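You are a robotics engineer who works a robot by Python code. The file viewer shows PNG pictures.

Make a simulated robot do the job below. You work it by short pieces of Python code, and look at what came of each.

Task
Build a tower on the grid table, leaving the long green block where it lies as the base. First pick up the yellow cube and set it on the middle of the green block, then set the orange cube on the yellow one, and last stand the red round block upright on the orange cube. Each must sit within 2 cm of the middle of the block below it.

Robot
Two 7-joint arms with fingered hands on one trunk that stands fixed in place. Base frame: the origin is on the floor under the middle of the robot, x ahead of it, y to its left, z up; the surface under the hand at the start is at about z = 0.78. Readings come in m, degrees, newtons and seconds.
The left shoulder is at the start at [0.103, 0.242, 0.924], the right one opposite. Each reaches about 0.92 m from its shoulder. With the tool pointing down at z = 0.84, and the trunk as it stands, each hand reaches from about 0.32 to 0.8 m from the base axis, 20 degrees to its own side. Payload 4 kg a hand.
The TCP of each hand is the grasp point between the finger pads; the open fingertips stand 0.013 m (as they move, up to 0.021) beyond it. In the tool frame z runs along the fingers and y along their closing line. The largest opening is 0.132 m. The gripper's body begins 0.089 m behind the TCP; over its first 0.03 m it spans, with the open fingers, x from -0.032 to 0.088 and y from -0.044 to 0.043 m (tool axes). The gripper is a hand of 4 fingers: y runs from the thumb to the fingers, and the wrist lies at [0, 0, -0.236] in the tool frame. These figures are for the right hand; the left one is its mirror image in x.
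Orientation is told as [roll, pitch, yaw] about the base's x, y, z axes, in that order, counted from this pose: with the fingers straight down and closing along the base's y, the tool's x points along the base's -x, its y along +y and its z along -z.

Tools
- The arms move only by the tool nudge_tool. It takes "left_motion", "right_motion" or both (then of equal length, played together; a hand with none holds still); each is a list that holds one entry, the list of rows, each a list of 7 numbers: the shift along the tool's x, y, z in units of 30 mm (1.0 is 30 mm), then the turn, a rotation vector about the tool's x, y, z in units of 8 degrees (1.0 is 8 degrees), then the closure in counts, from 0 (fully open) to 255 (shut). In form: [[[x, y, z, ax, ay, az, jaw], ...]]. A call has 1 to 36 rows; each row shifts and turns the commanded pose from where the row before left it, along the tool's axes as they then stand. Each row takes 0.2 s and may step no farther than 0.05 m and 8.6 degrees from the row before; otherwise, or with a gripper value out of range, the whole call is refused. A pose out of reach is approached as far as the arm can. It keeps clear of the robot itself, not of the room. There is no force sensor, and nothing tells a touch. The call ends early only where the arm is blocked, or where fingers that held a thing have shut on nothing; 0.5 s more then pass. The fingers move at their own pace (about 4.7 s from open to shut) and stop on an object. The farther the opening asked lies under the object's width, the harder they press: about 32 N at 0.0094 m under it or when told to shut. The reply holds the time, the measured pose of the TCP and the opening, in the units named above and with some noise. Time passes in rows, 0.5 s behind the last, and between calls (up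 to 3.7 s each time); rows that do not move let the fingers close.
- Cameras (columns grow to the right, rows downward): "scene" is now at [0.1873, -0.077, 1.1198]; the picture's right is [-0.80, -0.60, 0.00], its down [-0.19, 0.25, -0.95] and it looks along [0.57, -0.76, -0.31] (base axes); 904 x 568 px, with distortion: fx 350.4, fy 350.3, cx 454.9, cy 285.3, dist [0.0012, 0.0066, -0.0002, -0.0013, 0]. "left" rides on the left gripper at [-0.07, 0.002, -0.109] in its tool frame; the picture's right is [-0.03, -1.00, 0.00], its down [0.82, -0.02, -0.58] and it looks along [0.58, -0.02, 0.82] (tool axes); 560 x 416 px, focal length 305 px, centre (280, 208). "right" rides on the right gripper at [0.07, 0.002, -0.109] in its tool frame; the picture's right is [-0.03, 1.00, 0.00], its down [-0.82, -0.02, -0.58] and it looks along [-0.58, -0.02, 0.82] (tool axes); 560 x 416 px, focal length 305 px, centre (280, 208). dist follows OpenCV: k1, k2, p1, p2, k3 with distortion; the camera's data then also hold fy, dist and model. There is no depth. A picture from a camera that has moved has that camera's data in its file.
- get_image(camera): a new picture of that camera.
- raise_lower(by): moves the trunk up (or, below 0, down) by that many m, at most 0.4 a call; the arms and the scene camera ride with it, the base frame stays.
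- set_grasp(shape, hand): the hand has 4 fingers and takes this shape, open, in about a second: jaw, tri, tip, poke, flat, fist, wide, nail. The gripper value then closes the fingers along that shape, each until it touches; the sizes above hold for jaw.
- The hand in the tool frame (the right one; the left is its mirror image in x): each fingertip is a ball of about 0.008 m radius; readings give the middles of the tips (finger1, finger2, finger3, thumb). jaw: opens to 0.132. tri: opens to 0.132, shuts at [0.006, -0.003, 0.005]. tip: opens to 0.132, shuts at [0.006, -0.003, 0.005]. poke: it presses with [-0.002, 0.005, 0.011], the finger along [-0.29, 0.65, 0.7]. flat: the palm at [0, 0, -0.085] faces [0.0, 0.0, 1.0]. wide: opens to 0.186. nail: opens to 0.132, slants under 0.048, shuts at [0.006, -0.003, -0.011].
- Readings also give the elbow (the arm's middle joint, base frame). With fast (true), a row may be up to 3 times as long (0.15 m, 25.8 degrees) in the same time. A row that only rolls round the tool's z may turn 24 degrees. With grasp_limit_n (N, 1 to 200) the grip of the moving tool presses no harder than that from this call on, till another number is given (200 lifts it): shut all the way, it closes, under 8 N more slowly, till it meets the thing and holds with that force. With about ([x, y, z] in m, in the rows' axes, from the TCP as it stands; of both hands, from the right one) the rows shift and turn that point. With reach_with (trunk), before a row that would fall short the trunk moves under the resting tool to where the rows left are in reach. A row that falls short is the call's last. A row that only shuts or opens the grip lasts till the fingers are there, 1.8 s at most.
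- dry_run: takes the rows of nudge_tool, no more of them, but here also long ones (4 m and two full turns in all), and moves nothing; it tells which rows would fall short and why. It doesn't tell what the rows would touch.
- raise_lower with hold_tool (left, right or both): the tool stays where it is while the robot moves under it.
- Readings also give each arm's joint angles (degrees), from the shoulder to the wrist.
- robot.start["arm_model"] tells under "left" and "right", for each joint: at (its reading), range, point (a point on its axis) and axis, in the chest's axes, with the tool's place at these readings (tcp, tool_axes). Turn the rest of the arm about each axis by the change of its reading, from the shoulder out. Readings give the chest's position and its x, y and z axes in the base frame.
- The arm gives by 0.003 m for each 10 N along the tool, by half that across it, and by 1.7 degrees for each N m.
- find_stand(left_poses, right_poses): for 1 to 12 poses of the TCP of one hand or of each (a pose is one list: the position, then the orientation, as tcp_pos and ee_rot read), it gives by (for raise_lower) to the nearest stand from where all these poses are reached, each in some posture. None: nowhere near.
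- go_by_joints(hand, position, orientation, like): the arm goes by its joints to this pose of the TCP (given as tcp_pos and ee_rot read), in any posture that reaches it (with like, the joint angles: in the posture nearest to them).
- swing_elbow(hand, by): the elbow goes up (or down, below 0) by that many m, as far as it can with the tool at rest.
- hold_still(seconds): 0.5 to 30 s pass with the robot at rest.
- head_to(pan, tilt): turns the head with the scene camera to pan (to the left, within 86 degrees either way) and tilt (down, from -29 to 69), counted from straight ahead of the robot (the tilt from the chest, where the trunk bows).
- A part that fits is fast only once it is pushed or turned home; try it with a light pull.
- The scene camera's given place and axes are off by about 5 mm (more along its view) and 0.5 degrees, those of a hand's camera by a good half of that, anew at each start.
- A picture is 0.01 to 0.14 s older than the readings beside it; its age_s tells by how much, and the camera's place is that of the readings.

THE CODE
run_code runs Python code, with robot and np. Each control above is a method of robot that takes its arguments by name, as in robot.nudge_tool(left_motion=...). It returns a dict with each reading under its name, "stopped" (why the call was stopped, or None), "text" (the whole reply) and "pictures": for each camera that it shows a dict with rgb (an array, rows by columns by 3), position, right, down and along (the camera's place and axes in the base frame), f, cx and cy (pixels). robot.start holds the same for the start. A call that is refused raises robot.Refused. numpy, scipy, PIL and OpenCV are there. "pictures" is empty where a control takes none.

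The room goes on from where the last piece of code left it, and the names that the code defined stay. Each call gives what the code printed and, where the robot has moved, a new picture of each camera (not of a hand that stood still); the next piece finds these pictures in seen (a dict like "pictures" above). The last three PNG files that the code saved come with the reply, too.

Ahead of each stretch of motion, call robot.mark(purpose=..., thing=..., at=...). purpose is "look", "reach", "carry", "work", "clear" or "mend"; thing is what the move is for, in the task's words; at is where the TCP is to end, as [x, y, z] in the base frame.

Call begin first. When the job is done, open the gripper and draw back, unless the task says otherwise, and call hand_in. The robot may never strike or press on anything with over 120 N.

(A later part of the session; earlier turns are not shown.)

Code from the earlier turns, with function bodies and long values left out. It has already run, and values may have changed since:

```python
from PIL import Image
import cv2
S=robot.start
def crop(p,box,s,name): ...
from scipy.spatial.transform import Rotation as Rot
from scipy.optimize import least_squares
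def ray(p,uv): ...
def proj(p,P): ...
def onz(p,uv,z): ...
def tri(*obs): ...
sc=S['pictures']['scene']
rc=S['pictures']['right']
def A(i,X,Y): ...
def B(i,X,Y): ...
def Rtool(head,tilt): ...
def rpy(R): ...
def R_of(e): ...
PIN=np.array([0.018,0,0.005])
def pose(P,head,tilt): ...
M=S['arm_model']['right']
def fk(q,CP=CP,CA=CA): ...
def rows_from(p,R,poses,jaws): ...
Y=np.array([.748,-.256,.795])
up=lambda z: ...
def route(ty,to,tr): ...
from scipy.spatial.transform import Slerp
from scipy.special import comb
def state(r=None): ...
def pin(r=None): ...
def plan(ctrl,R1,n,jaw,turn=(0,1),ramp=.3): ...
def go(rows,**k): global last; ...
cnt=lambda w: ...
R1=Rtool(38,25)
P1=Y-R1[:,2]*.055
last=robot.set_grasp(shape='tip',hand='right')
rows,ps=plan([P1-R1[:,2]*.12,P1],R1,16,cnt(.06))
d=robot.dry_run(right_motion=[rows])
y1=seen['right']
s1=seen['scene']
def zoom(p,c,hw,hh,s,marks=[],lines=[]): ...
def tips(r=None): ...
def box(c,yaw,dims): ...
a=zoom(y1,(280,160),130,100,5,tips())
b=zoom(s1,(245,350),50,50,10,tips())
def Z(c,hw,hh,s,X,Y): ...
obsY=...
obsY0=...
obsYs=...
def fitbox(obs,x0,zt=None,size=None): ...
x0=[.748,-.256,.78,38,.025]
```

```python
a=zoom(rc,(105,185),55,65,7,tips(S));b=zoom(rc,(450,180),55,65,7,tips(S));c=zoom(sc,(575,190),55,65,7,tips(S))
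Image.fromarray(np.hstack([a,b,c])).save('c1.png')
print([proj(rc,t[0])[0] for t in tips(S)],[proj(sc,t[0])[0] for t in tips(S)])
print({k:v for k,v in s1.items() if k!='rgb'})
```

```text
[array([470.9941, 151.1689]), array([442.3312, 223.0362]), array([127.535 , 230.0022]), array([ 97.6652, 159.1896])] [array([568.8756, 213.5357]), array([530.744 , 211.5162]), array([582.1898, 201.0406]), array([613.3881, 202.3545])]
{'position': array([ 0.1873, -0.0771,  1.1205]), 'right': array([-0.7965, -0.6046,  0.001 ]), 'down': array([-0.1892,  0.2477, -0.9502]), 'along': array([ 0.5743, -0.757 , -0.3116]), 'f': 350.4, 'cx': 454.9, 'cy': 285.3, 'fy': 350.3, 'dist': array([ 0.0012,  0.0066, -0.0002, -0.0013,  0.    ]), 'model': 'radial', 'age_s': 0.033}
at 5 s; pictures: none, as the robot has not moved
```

View /workdir/runs/start0/c1.png

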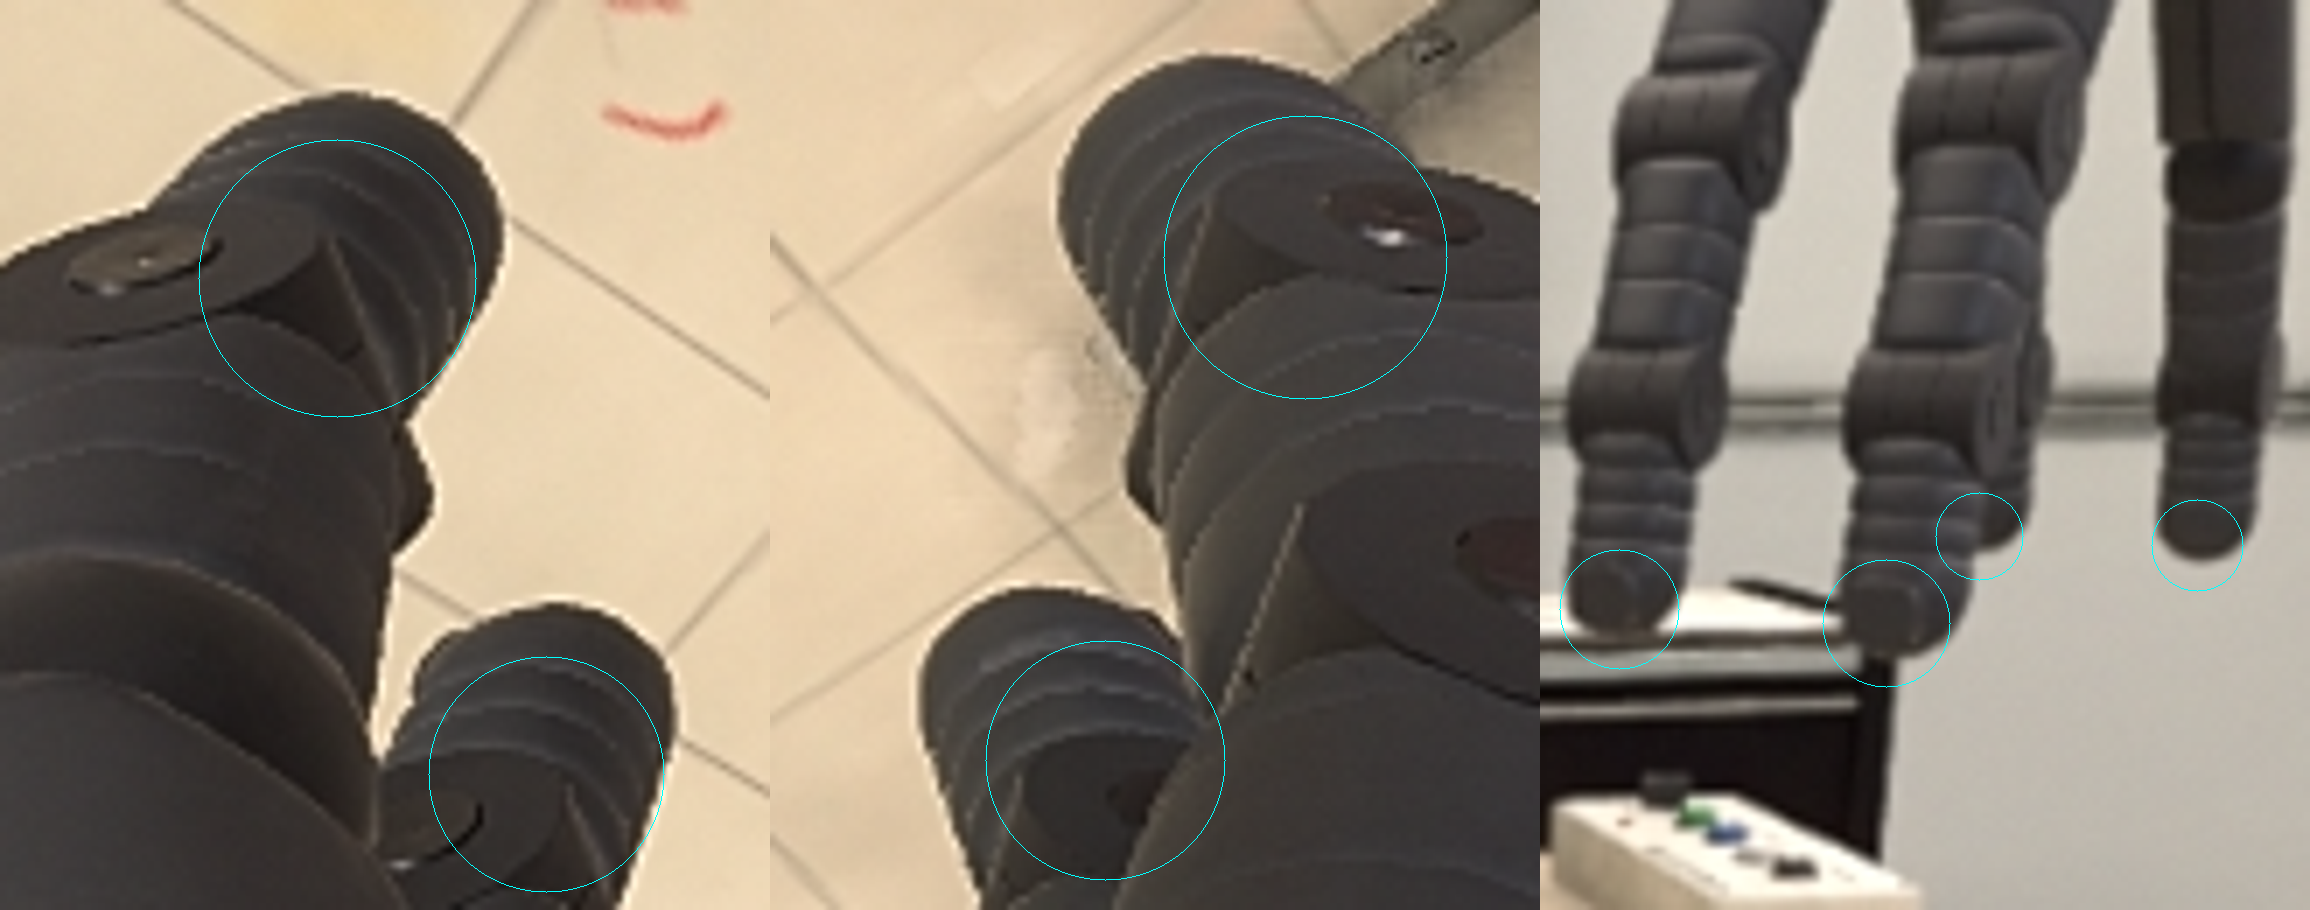

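```python
Y=np.array([.755,-.2536,.793]);R1=Rtool(37,25)
robot.mark(purpose='reach',thing='yellow cube',at=[float(v) for v in Y-R1@PIN])
rows,ps=plan([Y],R1,6,cnt(.044));go(rows)
```

```text
max step 0.013826845509495837 0.15394526681523013
stopped None
t: 6.8
right_tcp_pos: [0.7667, -0.2441, 0.807]
right_ee_rot: [0.1, -25.2, 37.1]
right_gripper_width: 0.0437
right_shape: tip
right_fingertips: [[0.0176, 0.0298, 0.005], [-0.018, 0.03, 0.0051], [-0.0182, -0.0295, 0.0052], [0.0185, -0.0303, 0.0053]]
right_joint angles: [-41.5, 146.2, 51.5, 69.8, -53.4, 56.0, 75.5]
right_elbow: [0.3794, -0.4189, 1.06]
right joints allow a turn about the tool's z of: [90.0, -250.0]
trunk travel left (down, up): [-0.156, 0.599]
chest position: [0.0852, 0.0, 0.9299]
chest axes: [[0.9459, -0.0001, -0.3245], [0.0001, 1.0, 0.0], [0.3245, 0.0, 0.9459]]
head pan, tilt: [-52.8, 18.1]
pinch [ 0.7554 -0.2526  0.7948]
at 7 s; pictures: scene, right
```

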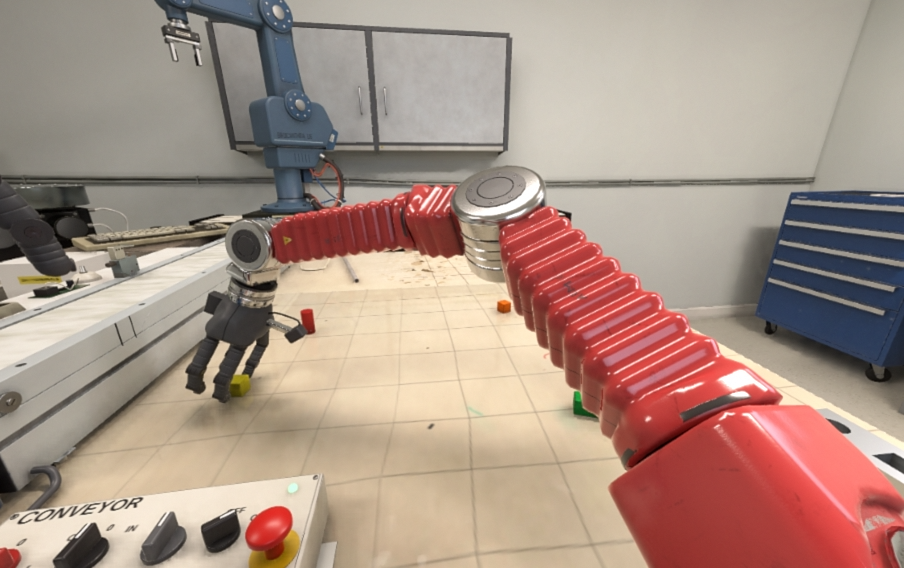

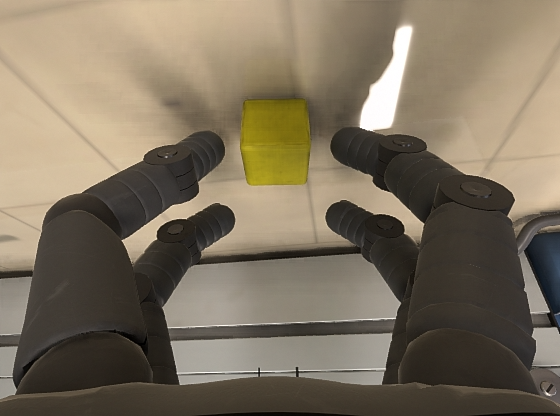

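```python
y2=seen['right'];s2=seen['scene'];st2=last
a=zoom(y2,(276,142),50,50,9);b=zoom(s2,(235,380),30,30,15,tips())
Image.fromarray(np.hstack([a,b])).save('y2.png')
```

```text
at 7 s; pictures: y2.png
```

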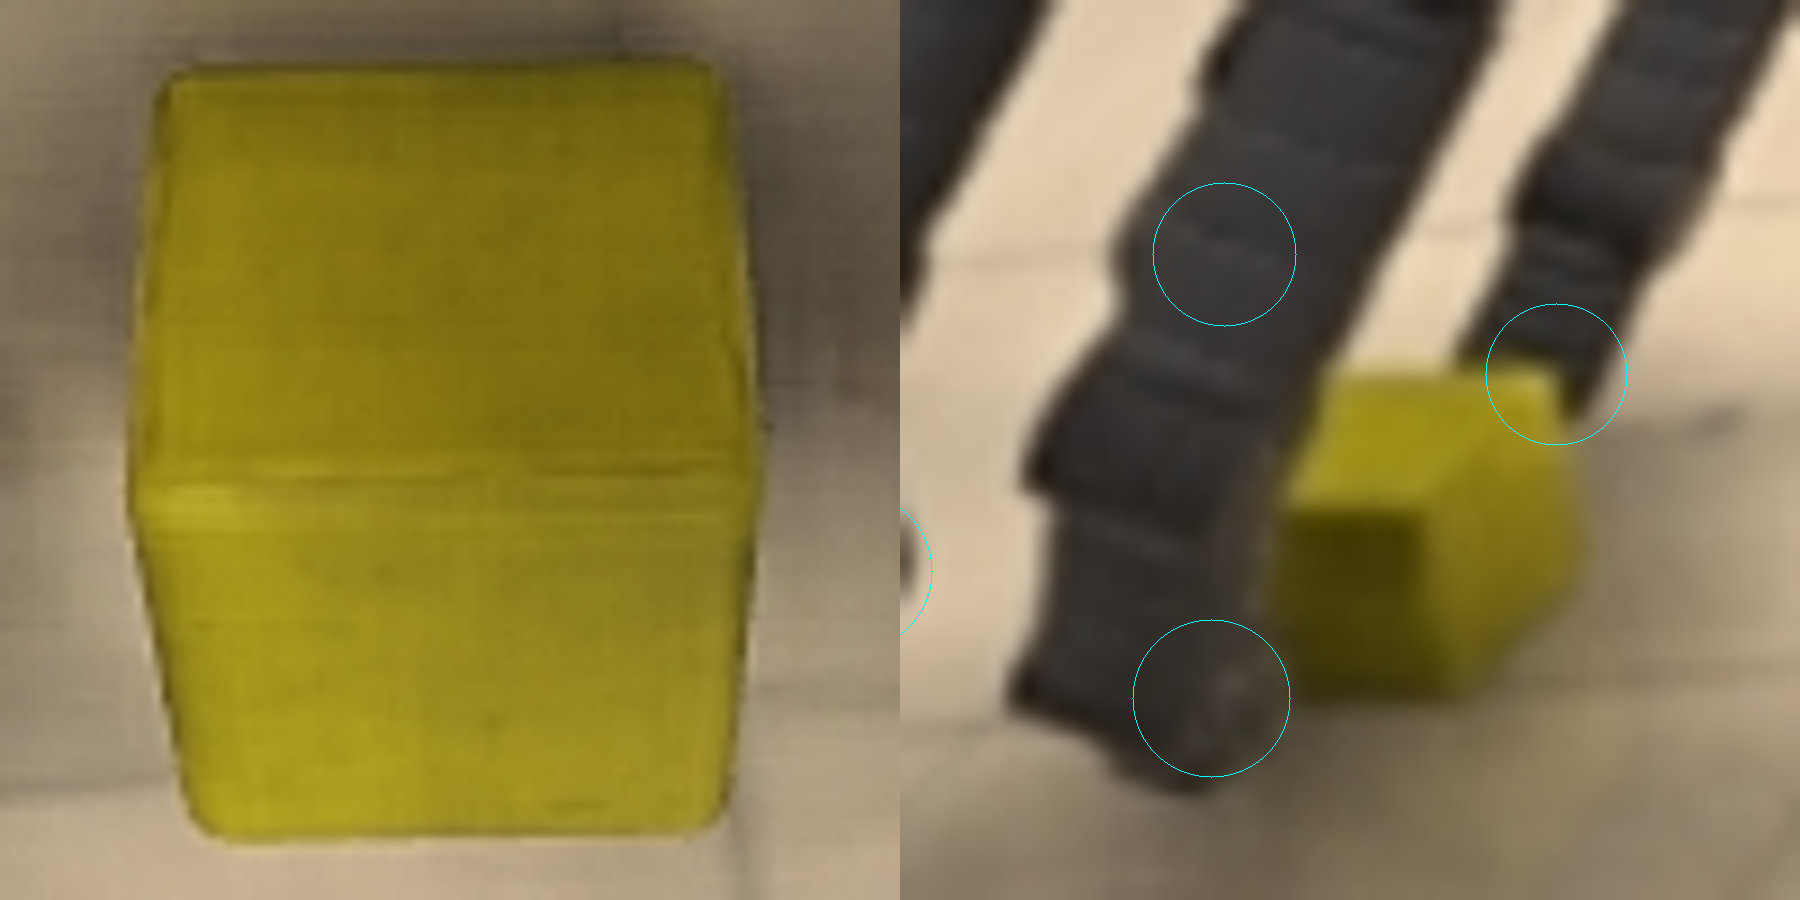

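View /workdir/runs/start0/y2.png

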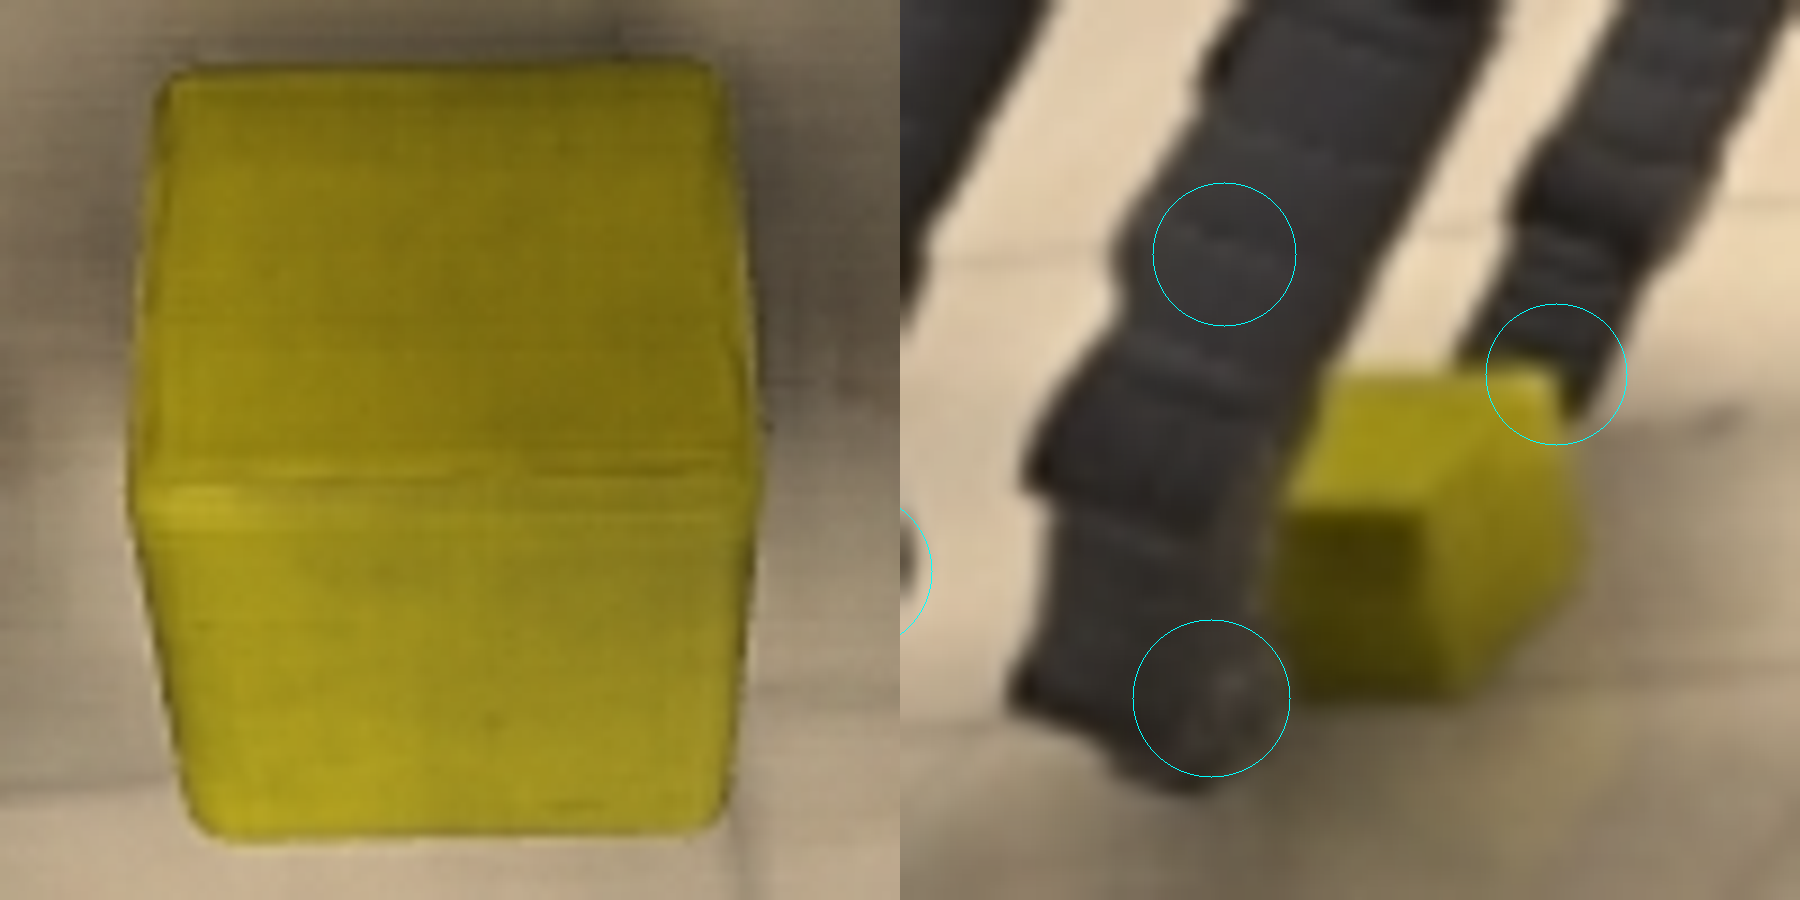

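```python
obsY2=[(y2,i,Z((276,142),50,50,9,*q),1) for i,q in [(0,(162,70)),(2,(718,58)),(1,(128,500)),(3,(762,485)),(5,(196,845)),(7,(722,835))]]
print(fitbox(obsY+obsY2,x0),fitbox(obsY2,x0,size=.025))
go([[0,0,0,0,0,0,255]],grasp_limit_n=12)
```

```text
(array([ 0.7547, -0.2542,  0.7788, 36.7725,  0.0245]), np.float64(0.5031403375250009)) (array([ 0.7567, -0.2528,  0.7764, 36.7386,  0.025 ]), np.float64(0.31656837675886346))
stopped None
t: 9.3
right_tcp_pos: [0.7652, -0.243, 0.8064]
right_ee_rot: [0.1, -25.3, 37.3]
right_gripper_width: 0.0147
right_shape: tip
right_fingertips: [[0.0177, 0.0191, 0.0044], [-0.0186, 0.006, 0.0036], [-0.0178, -0.0052, 0.0037], [0.0185, -0.0168, 0.0038]]
right_joint angles: [-41.3, 146.1, 51.5, 70.0, -53.4, 55.9, 75.6]
right_elbow: [0.3798, -0.4211, 1.0585]
right joints allow a turn about the tool's z of: [90.0, -250.0]
trunk travel left (down, up): [-0.156, 0.599]
chest position: [0.0853, 0.0, 0.9299]
chest axes: [[0.9459, -0.0001, -0.3245], [0.0001, 1.0, 0.0], [0.3245, -0.0001, 0.9459]]
head pan, tilt: [-52.8, 18.1]
pinch [ 0.7539 -0.2516  0.7942]
at 9 s; pictures: scene, right
```

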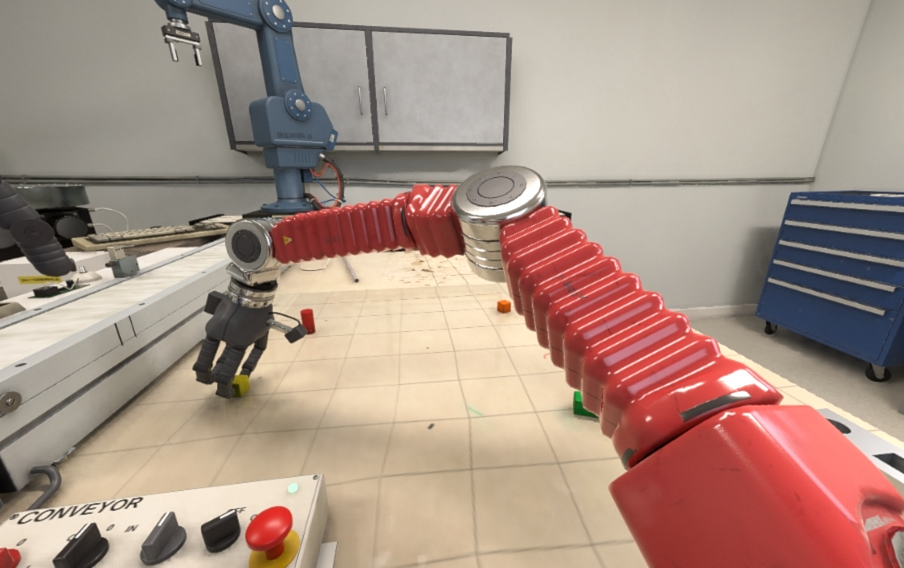

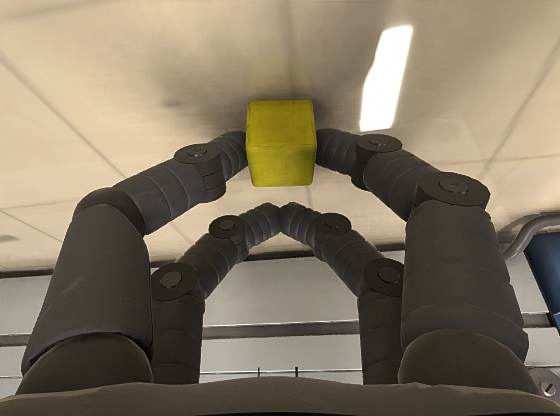

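```python
y3=seen['right'];st3=last
print([onz(rc,B(2,*q),.8035) for q in [(1663,563),(1790,497),(1370,20)]])
G=np.array([.278,-.547,.8035]);R1=Rtool(23,25);P1=G+up(.0155+.028)
robot.mark(purpose='carry',thing='yellow cube',at=[float(v) for v in G+up(.0155)-R1@PIN])
rows,ps=plan([pin()+up(.12),P1+up(.10),P1],R1,21,255,turn=(.05,.9))
d=robot.dry_run(right_motion=[rows]);print(d['text'])
if d['text'].startswith('every'): go(rows)
```

```text
[array([ 0.3157, -0.5401,  0.8035]), array([ 0.3072, -0.5201,  0.8035]), array([ 0.2479, -0.5688,  0.8035])]
max step 0.039221571170395805 1.0703115673717836
every row is in reach
right fingertips at the last pose, as now bent (base frame): [[0.27, -0.53, 0.847], [0.306, -0.531, 0.862], [0.31, -0.54, 0.862], [0.284, -0.564, 0.847]]
stopped stopped in row 9 (right hand): the held thing left the tool; the commanded pose is now the measured one
t: 11.6
right_tcp_pos: [0.5923, -0.3515, 0.9043]
right_ee_rot: [0.0, -25.2, 31.5]
right_gripper_width: 0.0
right_shape: tip
right_fingertips: [[0.0181, 0.0101, 0.0049], [-0.0179, 0.0072, 0.006], [-0.0181, -0.0071, 0.0068], [0.0172, -0.0089, 0.0047]]
right_joint angles: [-9.2, 118.4, 43.1, 102.2, -62.8, 69.9, 88.8]
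right_elbow: [0.2147, -0.5431, 1.0767]
right joints allow a turn about the tool's z of: [110.0, -260.0]
trunk travel left (down, up): [-0.155, 0.6]
chest position: [0.0869, -0.0007, 0.9281]
chest axes: [[0.945, -0.0001, -0.3272], [0.0001, 1.0, -0.0001], [0.3272, 0.0001, 0.945]]
head pan, tilt: [-52.8, 18.1]
stopped in row 9 (right hand): the held thing left the tool; the commanded pose is now the measured one
pinch [ 0.5802 -0.3589  0.8921]
at 12 s; pictures: scene, right
```

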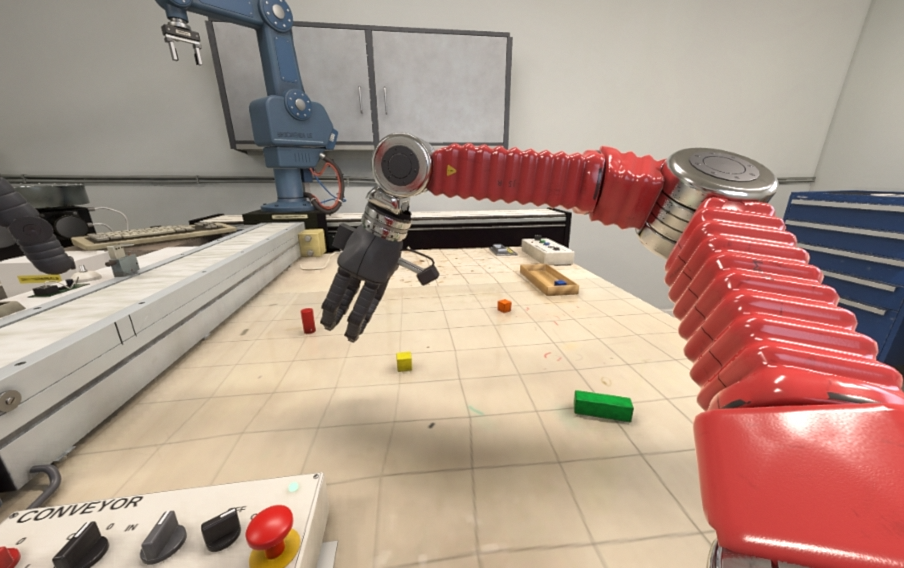

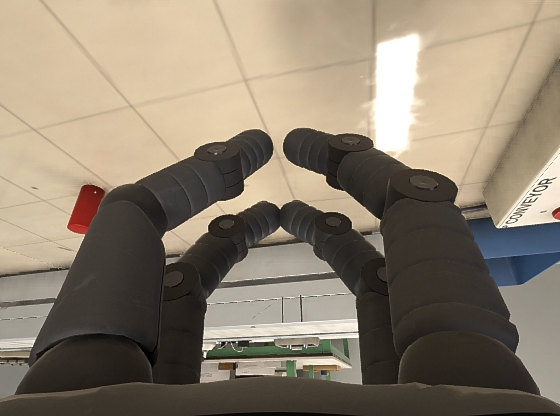

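```python
s4=seen['scene'];y4=seen['right']
r=robot.get_image(camera='scene');print(r['text']);s5=r['pictures']['scene']
r=robot.get_image(camera='right');print(r['text']);y5=r['pictures']['right']
a=zoom(s4,(404,362),25,25,12);b=zoom(s5,(404,362),25,25,12)
c=zoom(y3,(280,165),100,100,3);d=zoom(y5,(280,165),100,100,3)
Image.fromarray(np.vstack([np.hstack([a,b]),np.hstack([c,d])])).save('d1.png')
print(onz(s5,(404,362),.791))
```

```text
taken
taken
[ 0.597  -0.4645  0.791 ]
at 12 s; pictures: d1.png
```

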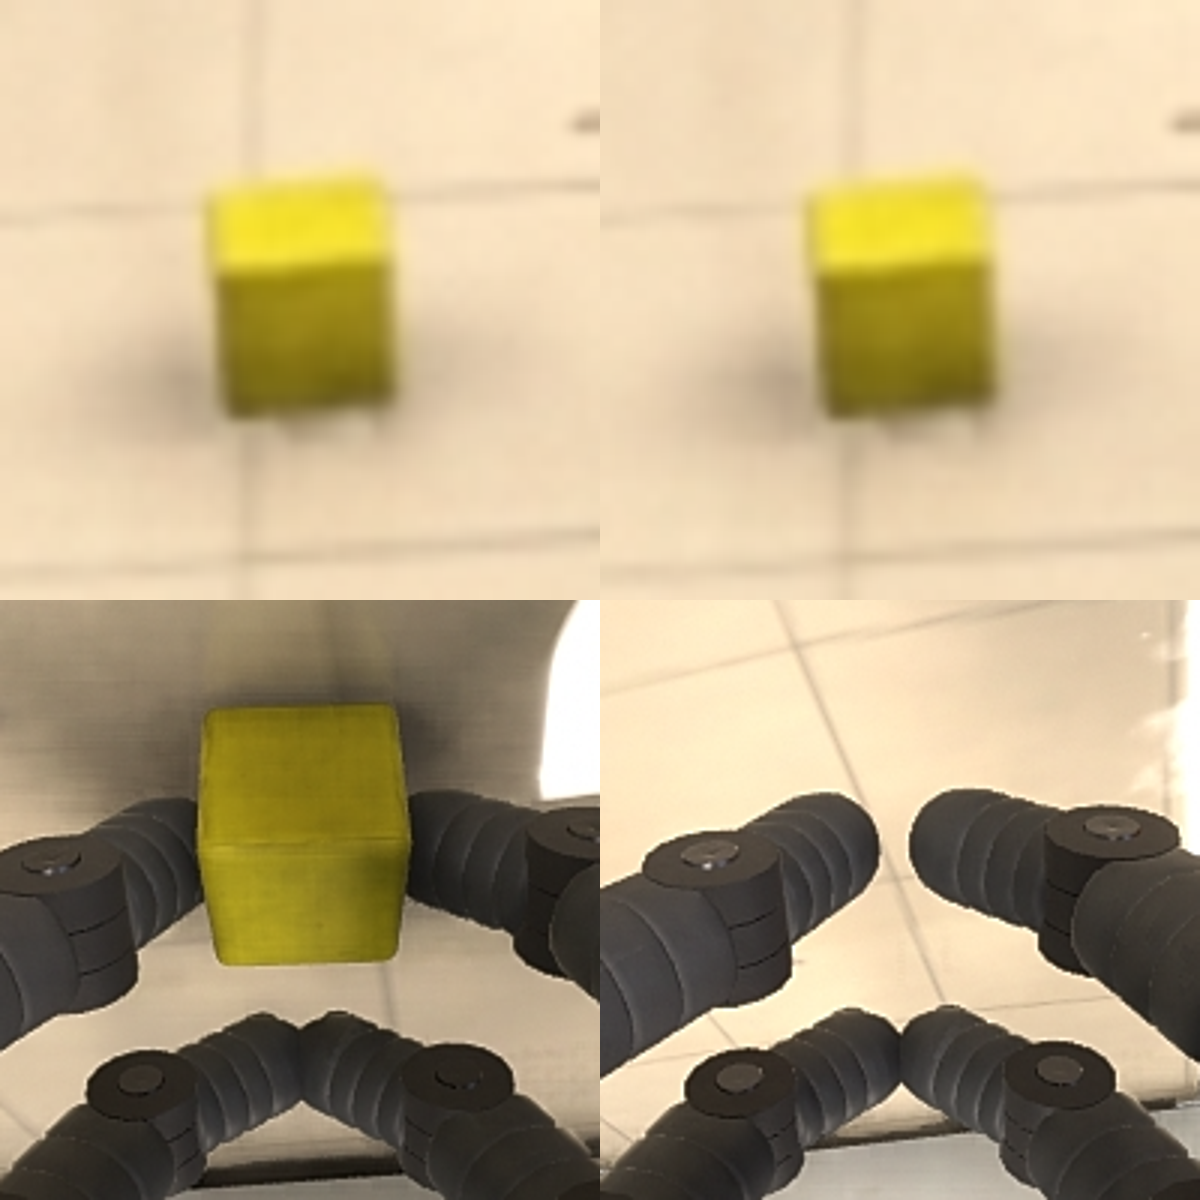

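```python
ZT=.7788
print('old',fitbox(obsYs,x0,zt=ZT))
ob=[(s5,i,Z((404,362),25,25,12,*q),1) for i,q in [(6,(225,419)),(2,(398,402)),(7,(215,272)),(3,(392,257)),(1,(383,173)),(5,(210,188))]]
x,e=fitbox(ob,[.597,-.465,ZT,45,.0245],zt=ZT);print(x,e)
Y=np.array([x[0]-.003,x[1]+.001,ZT+.013]);R1=Rtool(x[3],25);P1=Y-R1[:,2]*.045
robot.mark(purpose='mend',thing='yellow cube',at=[float(v) for v in Y-R1@PIN])
rows,ps=plan([P1-R1[:,2]*.05,P1],R1,10,cnt(.052))
d=robot.dry_run(right_motion=[rows]);print(d['text'])
if d['text'].startswith('every') and e<1: go(rows)
```

```text
old (array([ 0.7605, -0.2539,  0.7788, 36.5627,  0.0242]), np.float64(0.13153863880108035))
[ 0.599  -0.4662  0.7788 47.5904  0.0252] 0.1543090162654183
max step 0.019646763575383 2.142987446454048
every row is in reach
right fingertips at the last pose, as now bent (base frame): [[0.576, -0.472, 0.833], [0.601, -0.45, 0.847], [0.611, -0.459, 0.847], [0.59, -0.485, 0.833]]
stopped None
t: 14.0
right_tcp_pos: [0.5927, -0.47, 0.8447]
right_ee_rot: [0.2, -25.2, 47.4]
right_gripper_width: 0.0519
right_shape: tip
right_fingertips: [[0.0178, 0.0341, 0.0053], [-0.018, 0.0331, 0.0051], [-0.018, -0.033, 0.0046], [0.018, -0.0346, 0.005]]
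right_joint angles: [-15.8, 108.9, 41.7, 87.3, -59.2, 75.9, 51.3]
right_elbow: [0.1994, -0.5684, 1.021]
right joints allow a turn about the tool's z of: [160.0, -220.0]
trunk travel left (down, up): [-0.155, 0.6]
chest position: [0.0868, -0.001, 0.9278]
chest axes: [[0.9448, 0.0, -0.3276], [0.0001, 1.0, 0.0002], [0.3276, -0.0002, 0.9448]]
head pan, tilt: [-52.8, 18.1]
pinch [ 0.5831 -0.4804  0.8325]
at 14 s; pictures: scene, right
```

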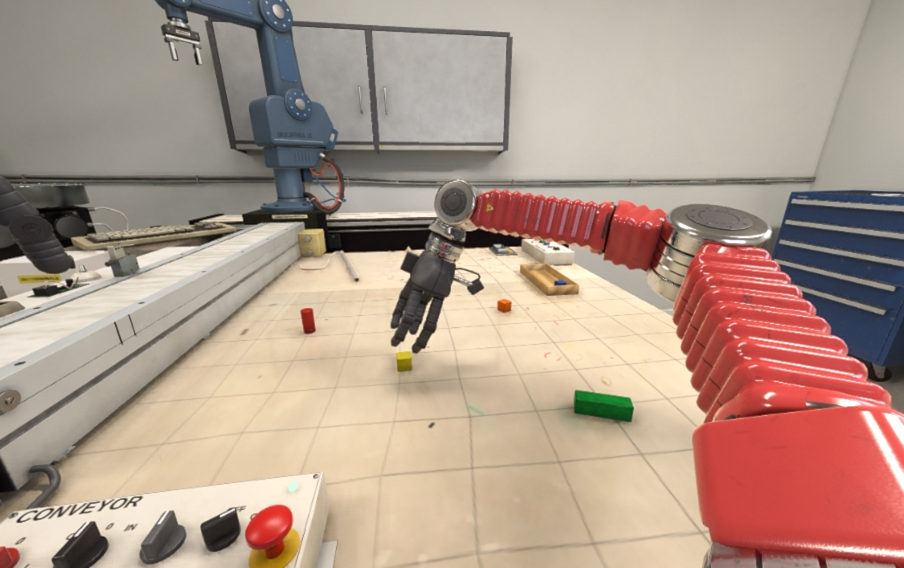

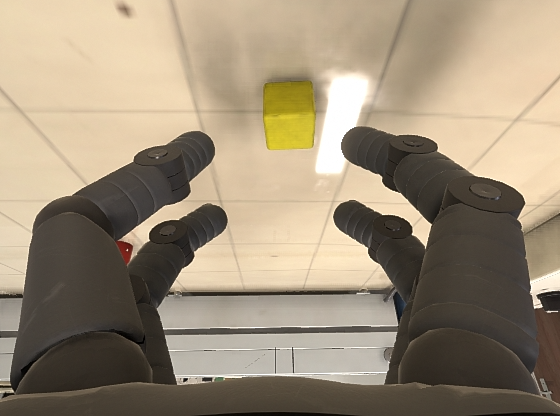

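```python
y6=seen['right'];s6=seen['scene']
def mask(p,col,s=4):
    im=cv2.resize(p['rgb'],None,fx=s,fy=s,interpolation=cv2.INTER_CUBIC)
    h,sat,v=np.moveaxis(cv2.cvtColor(im,cv2.COLOR_RGB2HSV).astype(int),2,0)
    m={'y':(h>20)&(h<38)&(sat>140),'g':(h>45)&(h<85)&(sat>100),'o':(h>5)&(h<19)&(sat>150),'r':((h<6)|(h>170))&(sat>125)}[col]&(v>45)
    return cv2.morphologyEx(m.astype(np.uint8),cv2.MORPH_OPEN,np.ones((5,5),np.uint8))
def contour(p,col,near,s=4):
    cs,_=cv2.findContours(mask(p,col,s),cv2.RETR_EXTERNAL,cv2.CHAIN_APPROX_NONE)
    q=proj(p,near)[0]
    cs=[(c[:,0]+.5)/s-.5 for c in cs if len(c)>80]
    return min(cs,key=lambda c:np.linalg.norm(c.mean(0)-q))
def hulld(p,V,C):
    uv=proj(p,V);H=uv[cv2.convexHull(uv.astype(np.float32),returnPoints=False)[:,0]]
    E=np.roll(H,-1,0)-H;N=np.stack([E[:,1],-E[:,0]],1);N/=np.linalg.norm(N,axis=1)[:,None]+1e-12
    N*=np.sign(((H-H.mean(0))*N).sum(1))[:,None]
    return (C@N.T-(H*N).sum(1)).max(1)
def silfit(pics,col,c0,yaw0,size=None,zt=None):
    Cs=[contour(p,col,np.array(c0))[::3] for p in pics]
    def f(x):
        V,_=box(np.array([x[0],x[1],x[2]+x[4]/2]),x[3],[x[4]]*3)
        r=[hulld(p,V,C) for p,C in zip(pics,Cs)]
        if zt: r.append(np.full(100,(x[2]-zt)*1e4))
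        if size: r.append(np.full(100,(x[4]-size)*1e5))
        return np.concatenate(r)
    s=least_squares(f,[c0[0],c0[1],zt or c0[2]-.0125,yaw0,size or .0245],x_scale=[.01,.01,.01,10,.01],loss='soft_l1',f_scale=.5)
    return s.x,float(np.sqrt(np.mean(s.fun**2)))
print(silfit([y1,y2],'y',[.755,-.254,.79],37))
print(silfit([y6],'y',Y,47,zt=ZT),silfit([y6],'y',Y,47,size=.0245),silfit([y6,s6],'y',Y,47))
x,_=silfit([y6],'y',Y,47,size=.0245)
Image.fromarray(zoom(y6,(289,116),45,45,8,lines=box(np.array([x[0],x[1],x[2]+x[4]/2]),x[3],[x[4]]*3)[1])).save('e1.png')
```

```text
(array([ 0.7558, -0.2535,  0.7774, 36.6898,  0.0247]), 0.5203162701245616)
(array([ 0.5928, -0.4612,  0.7788, 49.0837,  0.0244]), 0.40187895381250116) (array([ 0.593 , -0.461 ,  0.7785, 49.0837,  0.0245]), 0.40187895262578655) (array([ 0.5927, -0.4614,  0.7792, 49.006 ,  0.0244]), 0.7948014313185003)
at 14 s; pictures: e1.png
```

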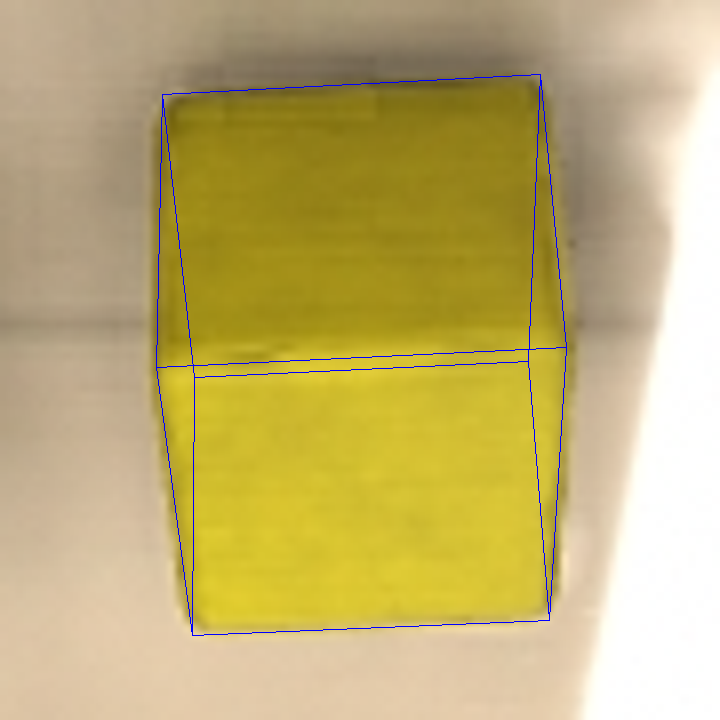

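```python
R1=Rtool(49,25);Y=np.array([.593,-.461,.7918])+R1[:,1]*.0005
robot.mark(purpose='mend',thing='yellow cube',at=[float(v) for v in Y-R1@PIN])
rows,ps=plan([Y-R1[:,2]*.02,Y],R1,6,cnt(.037))
HOLD=cnt(.018)
go(rows+[[0,0,0,0,0,0,HOLD]],grasp_limit_n=5)
```

```text
max step 0.010312790285824876 0.34159117940971856
stopped None
t: 16.8
right_tcp_pos: [0.6021, -0.4497, 0.8038]
right_ee_rot: [-0.1, -24.9, 49.2]
right_gripper_width: 0.0221
right_shape: tip
right_fingertips: [[0.0181, 0.0207, 0.0047], [-0.0185, 0.0122, 0.0026], [-0.0184, -0.0114, 0.0032], [0.0184, -0.018, 0.0053]]
right_joint angles: [-20.1, 110.1, 40.0, 90.1, -59.2, 69.2, 50.8]
right_elbow: [0.2121, -0.5646, 1.0154]
right joints allow a turn about the tool's z of: [160.0, -220.0]
trunk travel left (down, up): [-0.155, 0.6]
chest position: [0.0866, -0.0009, 0.9278]
chest axes: [[0.9449, 0.0, -0.3273], [0.0, 1.0, 0.0001], [0.3273, -0.0001, 0.9449]]
head pan, tilt: [-52.8, 18.1]
pinch [ 0.5928 -0.4605  0.7917]
at 17 s; pictures: scene, right
```

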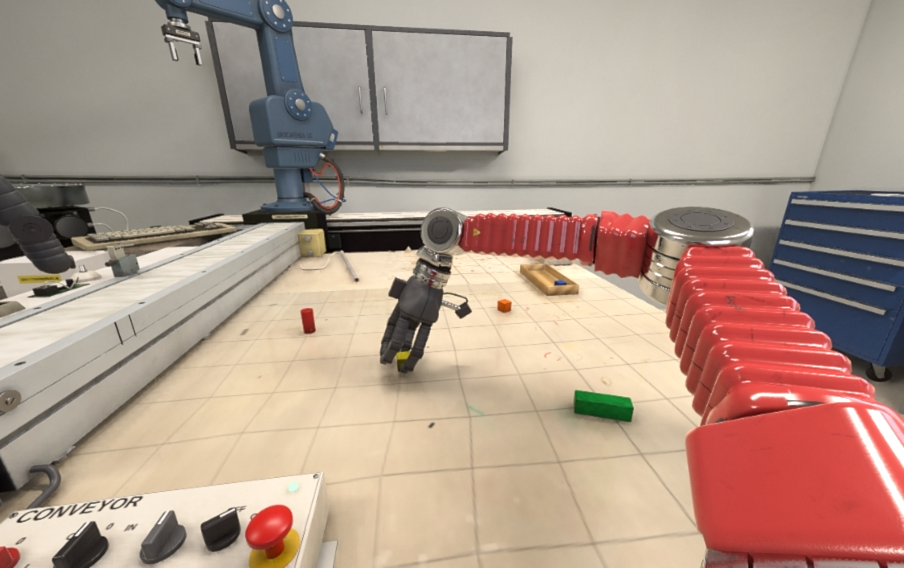

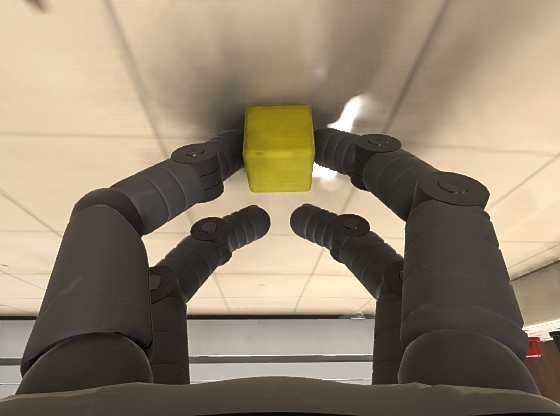

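```python
y7=seen['right'];st7=last
robot.mark(purpose='carry',thing='yellow cube',at=[float(v) for v in pose(G+up(.013),23,25)[0]])
rows,ps=plan([pin()+up(.022)],state()[1],4,HOLD);go(rows)
y8=robot.get_image(camera='right')['pictures']['right']
Image.fromarray(np.hstack([zoom(y7,(280,160),80,80,4),zoom(y8,(280,160),80,80,4)])).save('e2.png')
```

```text
max step 0.007304027956589798 1.6099949228929135e-15
stopped None
t: 17.9
right_tcp_pos: [0.602, -0.449, 0.8249]
right_ee_rot: [-0.1, -25.0, 49.1]
right_gripper_width: 0.0212
right_shape: tip
right_fingertips: [[0.0181, 0.0207, 0.0047], [-0.0179, 0.012, 0.0018], [-0.0174, -0.0121, 0.002], [0.0184, -0.018, 0.0053]]
right_joint angles: [-18.1, 111.0, 40.5, 88.9, -58.1, 71.7, 51.0]
right_elbow: [0.2109, -0.5633, 1.0271]
right joints allow a turn about the tool's z of: [160.0, -220.0]
trunk travel left (down, up): [-0.155, 0.6]
chest position: [0.0866, -0.0009, 0.9278]
chest axes: [[0.9449, 0.0, -0.3273], [0.0, 1.0, 0.0001], [0.3273, -0.0001, 0.9449]]
head pan, tilt: [-52.8, 18.1]
pinch [ 0.5927 -0.4597  0.8128]
at 18 s; pictures: scene, right, e2.png
```

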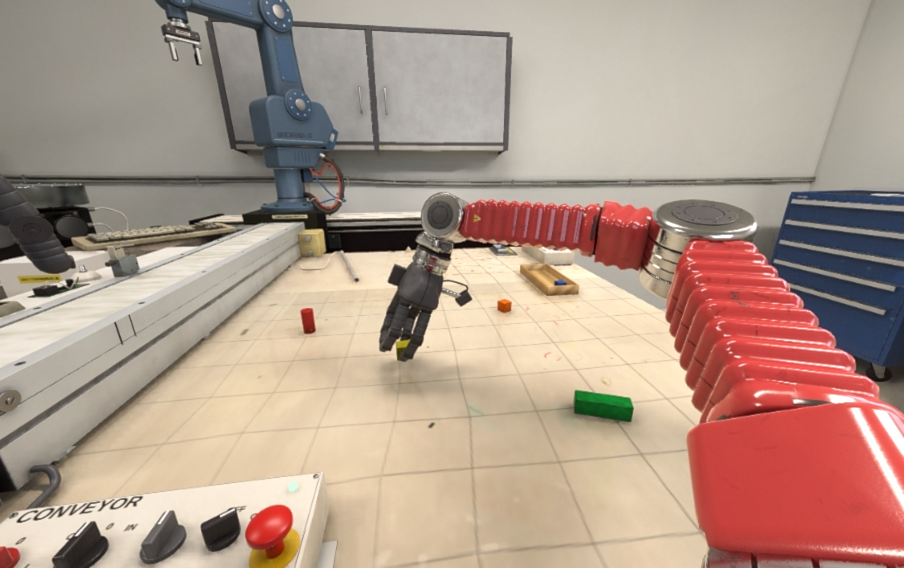

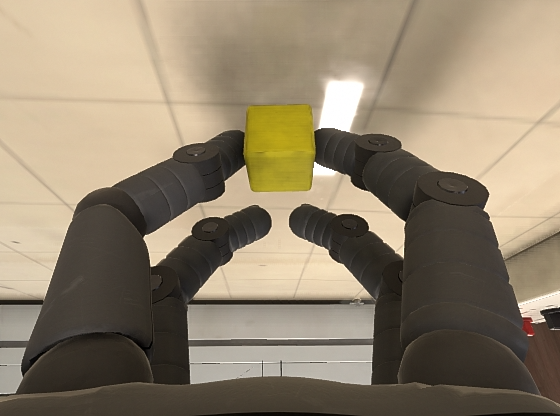

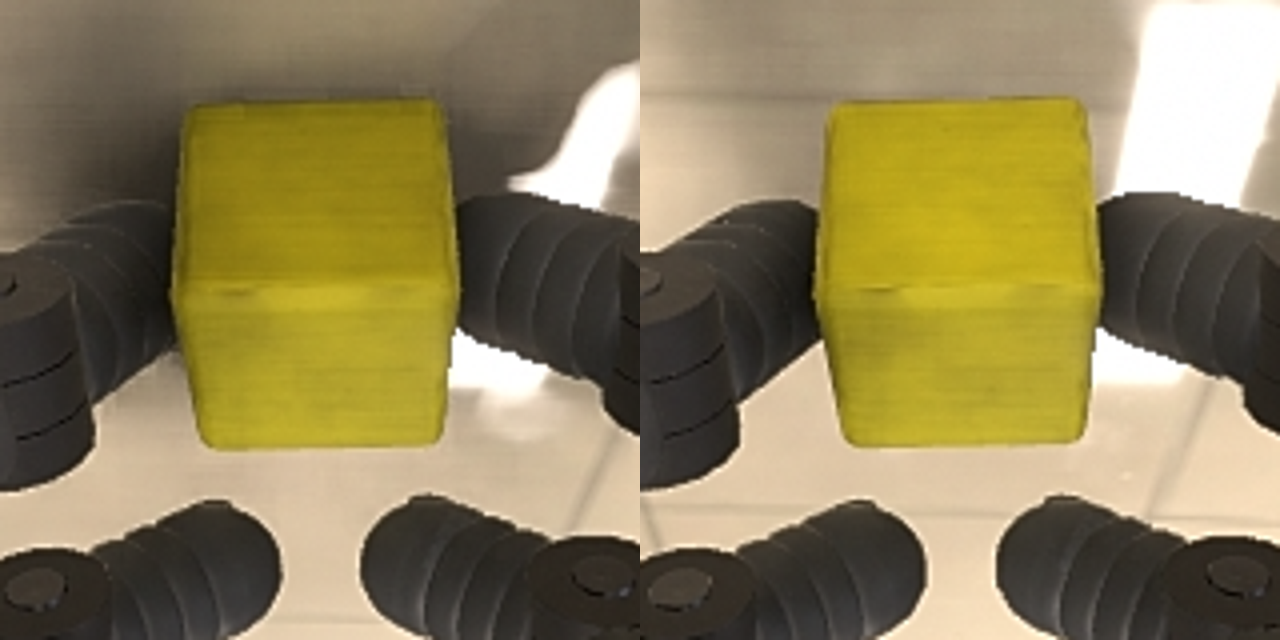

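```python
G=np.array([.2776,-.5445,.8035]);R1=Rtool(23,25);P1=G+up(.013+.02)
robot.mark(purpose='carry',thing='yellow cube',at=[float(v) for v in G+up(.013)-R1@PIN])
rows,ps=plan([pin()+up(.05),P1+up(.04),P1],R1,18,HOLD,turn=(.03,.95),ramp=.35)
d=robot.dry_run(right_motion=[rows]);print(d['text'])
if d['text'].startswith('every'): go(rows)
```

```text
max step 0.026936681366190773 2.2182023373723987
every row is in reach
right fingertips at the last pose, as now bent (base frame): [[0.27, -0.526, 0.837], [0.302, -0.521, 0.855], [0.312, -0.543, 0.855], [0.285, -0.561, 0.837]]
stopped stopped in row 12 (right hand): the arm was blocked; the commanded pose is now the measured one
t: 21.6
right_tcp_pos: [0.4094, -0.5037, 0.8861]
right_ee_rot: [-0.7, -25.0, 32.7]
right_gripper_width: 0.0214
right_shape: tip
right_fingertips: [[0.0181, 0.0207, 0.0047], [-0.0179, 0.012, 0.0018], [-0.0174, -0.0121, 0.002], [0.0184, -0.018, 0.0053]]
right_joint angles: [7.2, 75.6, 58.5, 114.1, -78.4, 113.2, 78.5]
right_elbow: [0.1079, -0.589, 0.8578]
right joints allow a turn about the tool's z of: [90.0, -250.0]
trunk travel left (down, up): [-0.156, 0.6]
chest position: [0.0846, 0.0001, 0.929]
chest axes: [[0.9454, 0.0, -0.3259], [0.0, 1.0, 0.0002], [0.3259, -0.0002, 0.9454]]
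head pan, tilt: [-52.8, 18.1]
stopped in row 12 (right hand): the arm was blocked; the commanded pose is now the measured one
pinch [ 0.3975 -0.5114  0.874 ]
at 22 s; pictures: scene, right
```

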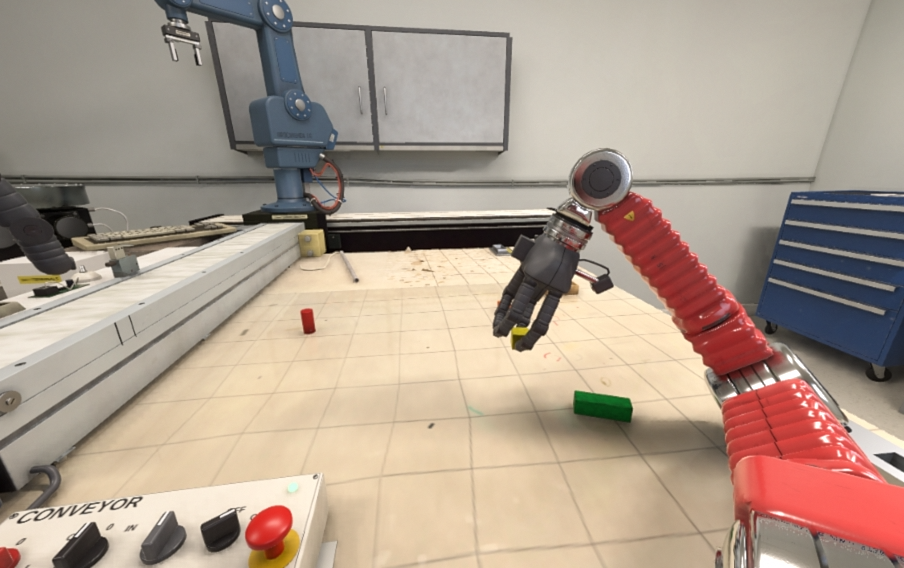

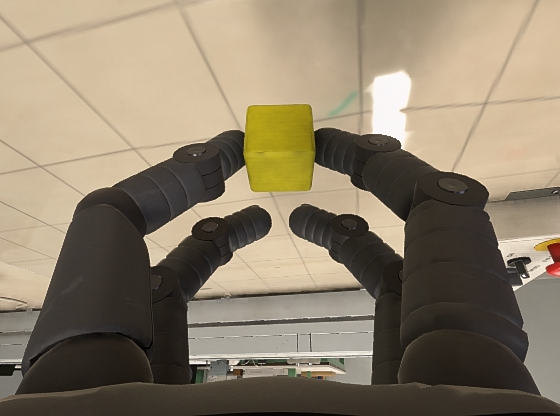

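```python
Q=[[43.9,144.5,-2.5,95.9,-35.0,108.7,91.5],[-35.4,142.5,52.5,73.0,-53.7,61.9,75.8],[-41.5,146.2,51.5,69.8,-53.4,56.0,75.5],[-9.2,118.4,43.1,102.2,-62.8,69.9,88.8],[-15.8,108.9,41.7,87.3,-59.2,75.9,51.3],[-20.1,110.1,40.0,90.1,-59.2,69.2,50.8],[-18.1,111.0,40.5,88.9,-58.1,71.7,51.0],[7.2,75.6,58.5,114.1,-78.4,113.2,78.5]]
Q=np.array(Q)
def swivel(q):
    pts=fk(q)[2];a=pts[5]-pts[1];a/=np.linalg.norm(a);e=pts[3]-pts[1];e-=a*(e@a)
    u=np.array([0,0,1.]);u-=a*a[2];u/=np.linalg.norm(u);return np.degrees(np.arctan2(e@np.cross(a,u),e@u))
LIM=np.array(M['range'])
def err(q,p,R):
    a,b,_=fk(q);return np.r_[p-a,Rot.from_matrix(R@b.T).as_rotvec()*.3]
def jac(q,p,R):
    e=err(q,p,R);return e,np.stack([(e-err(q+np.eye(7)[i]*.01,p,R))/.01 for i in range(7)],1)
def track(q,ps):
    q=np.array(q,float);out=[]
    for p,R in ps:
        for it in range(3):
            e,J=jac(q,p,R);q=np.clip(q+np.linalg.pinv(J)@e,LIM[:,0],LIM[:,1])
        out.append(q.copy())
    return out
def line(a,b,n=15):
    sl=Slerp([0,1],Rot.from_matrix([a[1],b[1]]));return [(a[0]+(b[0]-a[0])*t,sl(t).as_matrix()) for t in np.linspace(0,1,n+1)[1:]]
for a,b in zip(Q[:-1],Q[1:]):
    q=track(a,line(fk(a),fk(b)))[-1]
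    print(round(swivel(a),1),'->',round(swivel(b),1),'pinv',round(swivel(q),1),q.round(1),fk(b)[2][3])
Image.fromarray(np.hstack([zoom(sc,(800,430),104,100,4),zoom(seen['scene'],(800,430),104,100,4),zoom(s2,(800,430),104,100,4)])).save('f1.png')
```

```text
65.4 -> 63.0 pinv 48.0 [-27.5 147.   34.4  73.1 -36.1  54.6  67.3] [ 0.3551 -0.4373  1.0809]
63.0 -> 59.7 pinv 60.4 [-41.9 145.9  52.4  69.8 -54.2  56.4  75.8] [ 0.3809 -0.4181  1.0588]
59.7 -> 77.9 pinv 77.4 [ -8.7 118.7  42.3 102.2 -62.5  69.6  88.6] [ 0.212  -0.5426  1.078 ]
77.9 -> 83.6 pinv 83.9 [-16.2 108.8  42.3  87.3 -59.4  76.1  51.4] [ 0.1994 -0.5694  1.0209]
83.6 -> 78.8 pinv 79.1 [-20.6 109.9  40.7  90.1 -59.5  69.4  50.9] [ 0.2108 -0.5668  1.0179]
78.8 -> 79.7 pinv 79.9 [-18.3 110.9  40.9  88.9 -58.3  71.8  51.1] [ 0.2105 -0.5645  1.0259]
79.7 -> 132.4 pinv 133.1 [  9.2  75.3  57.  114.1 -78.7 113.8  78.6] [ 0.1072 -0.5906  0.8594]
at 22 s; pictures: none, as the robot has not moved
```

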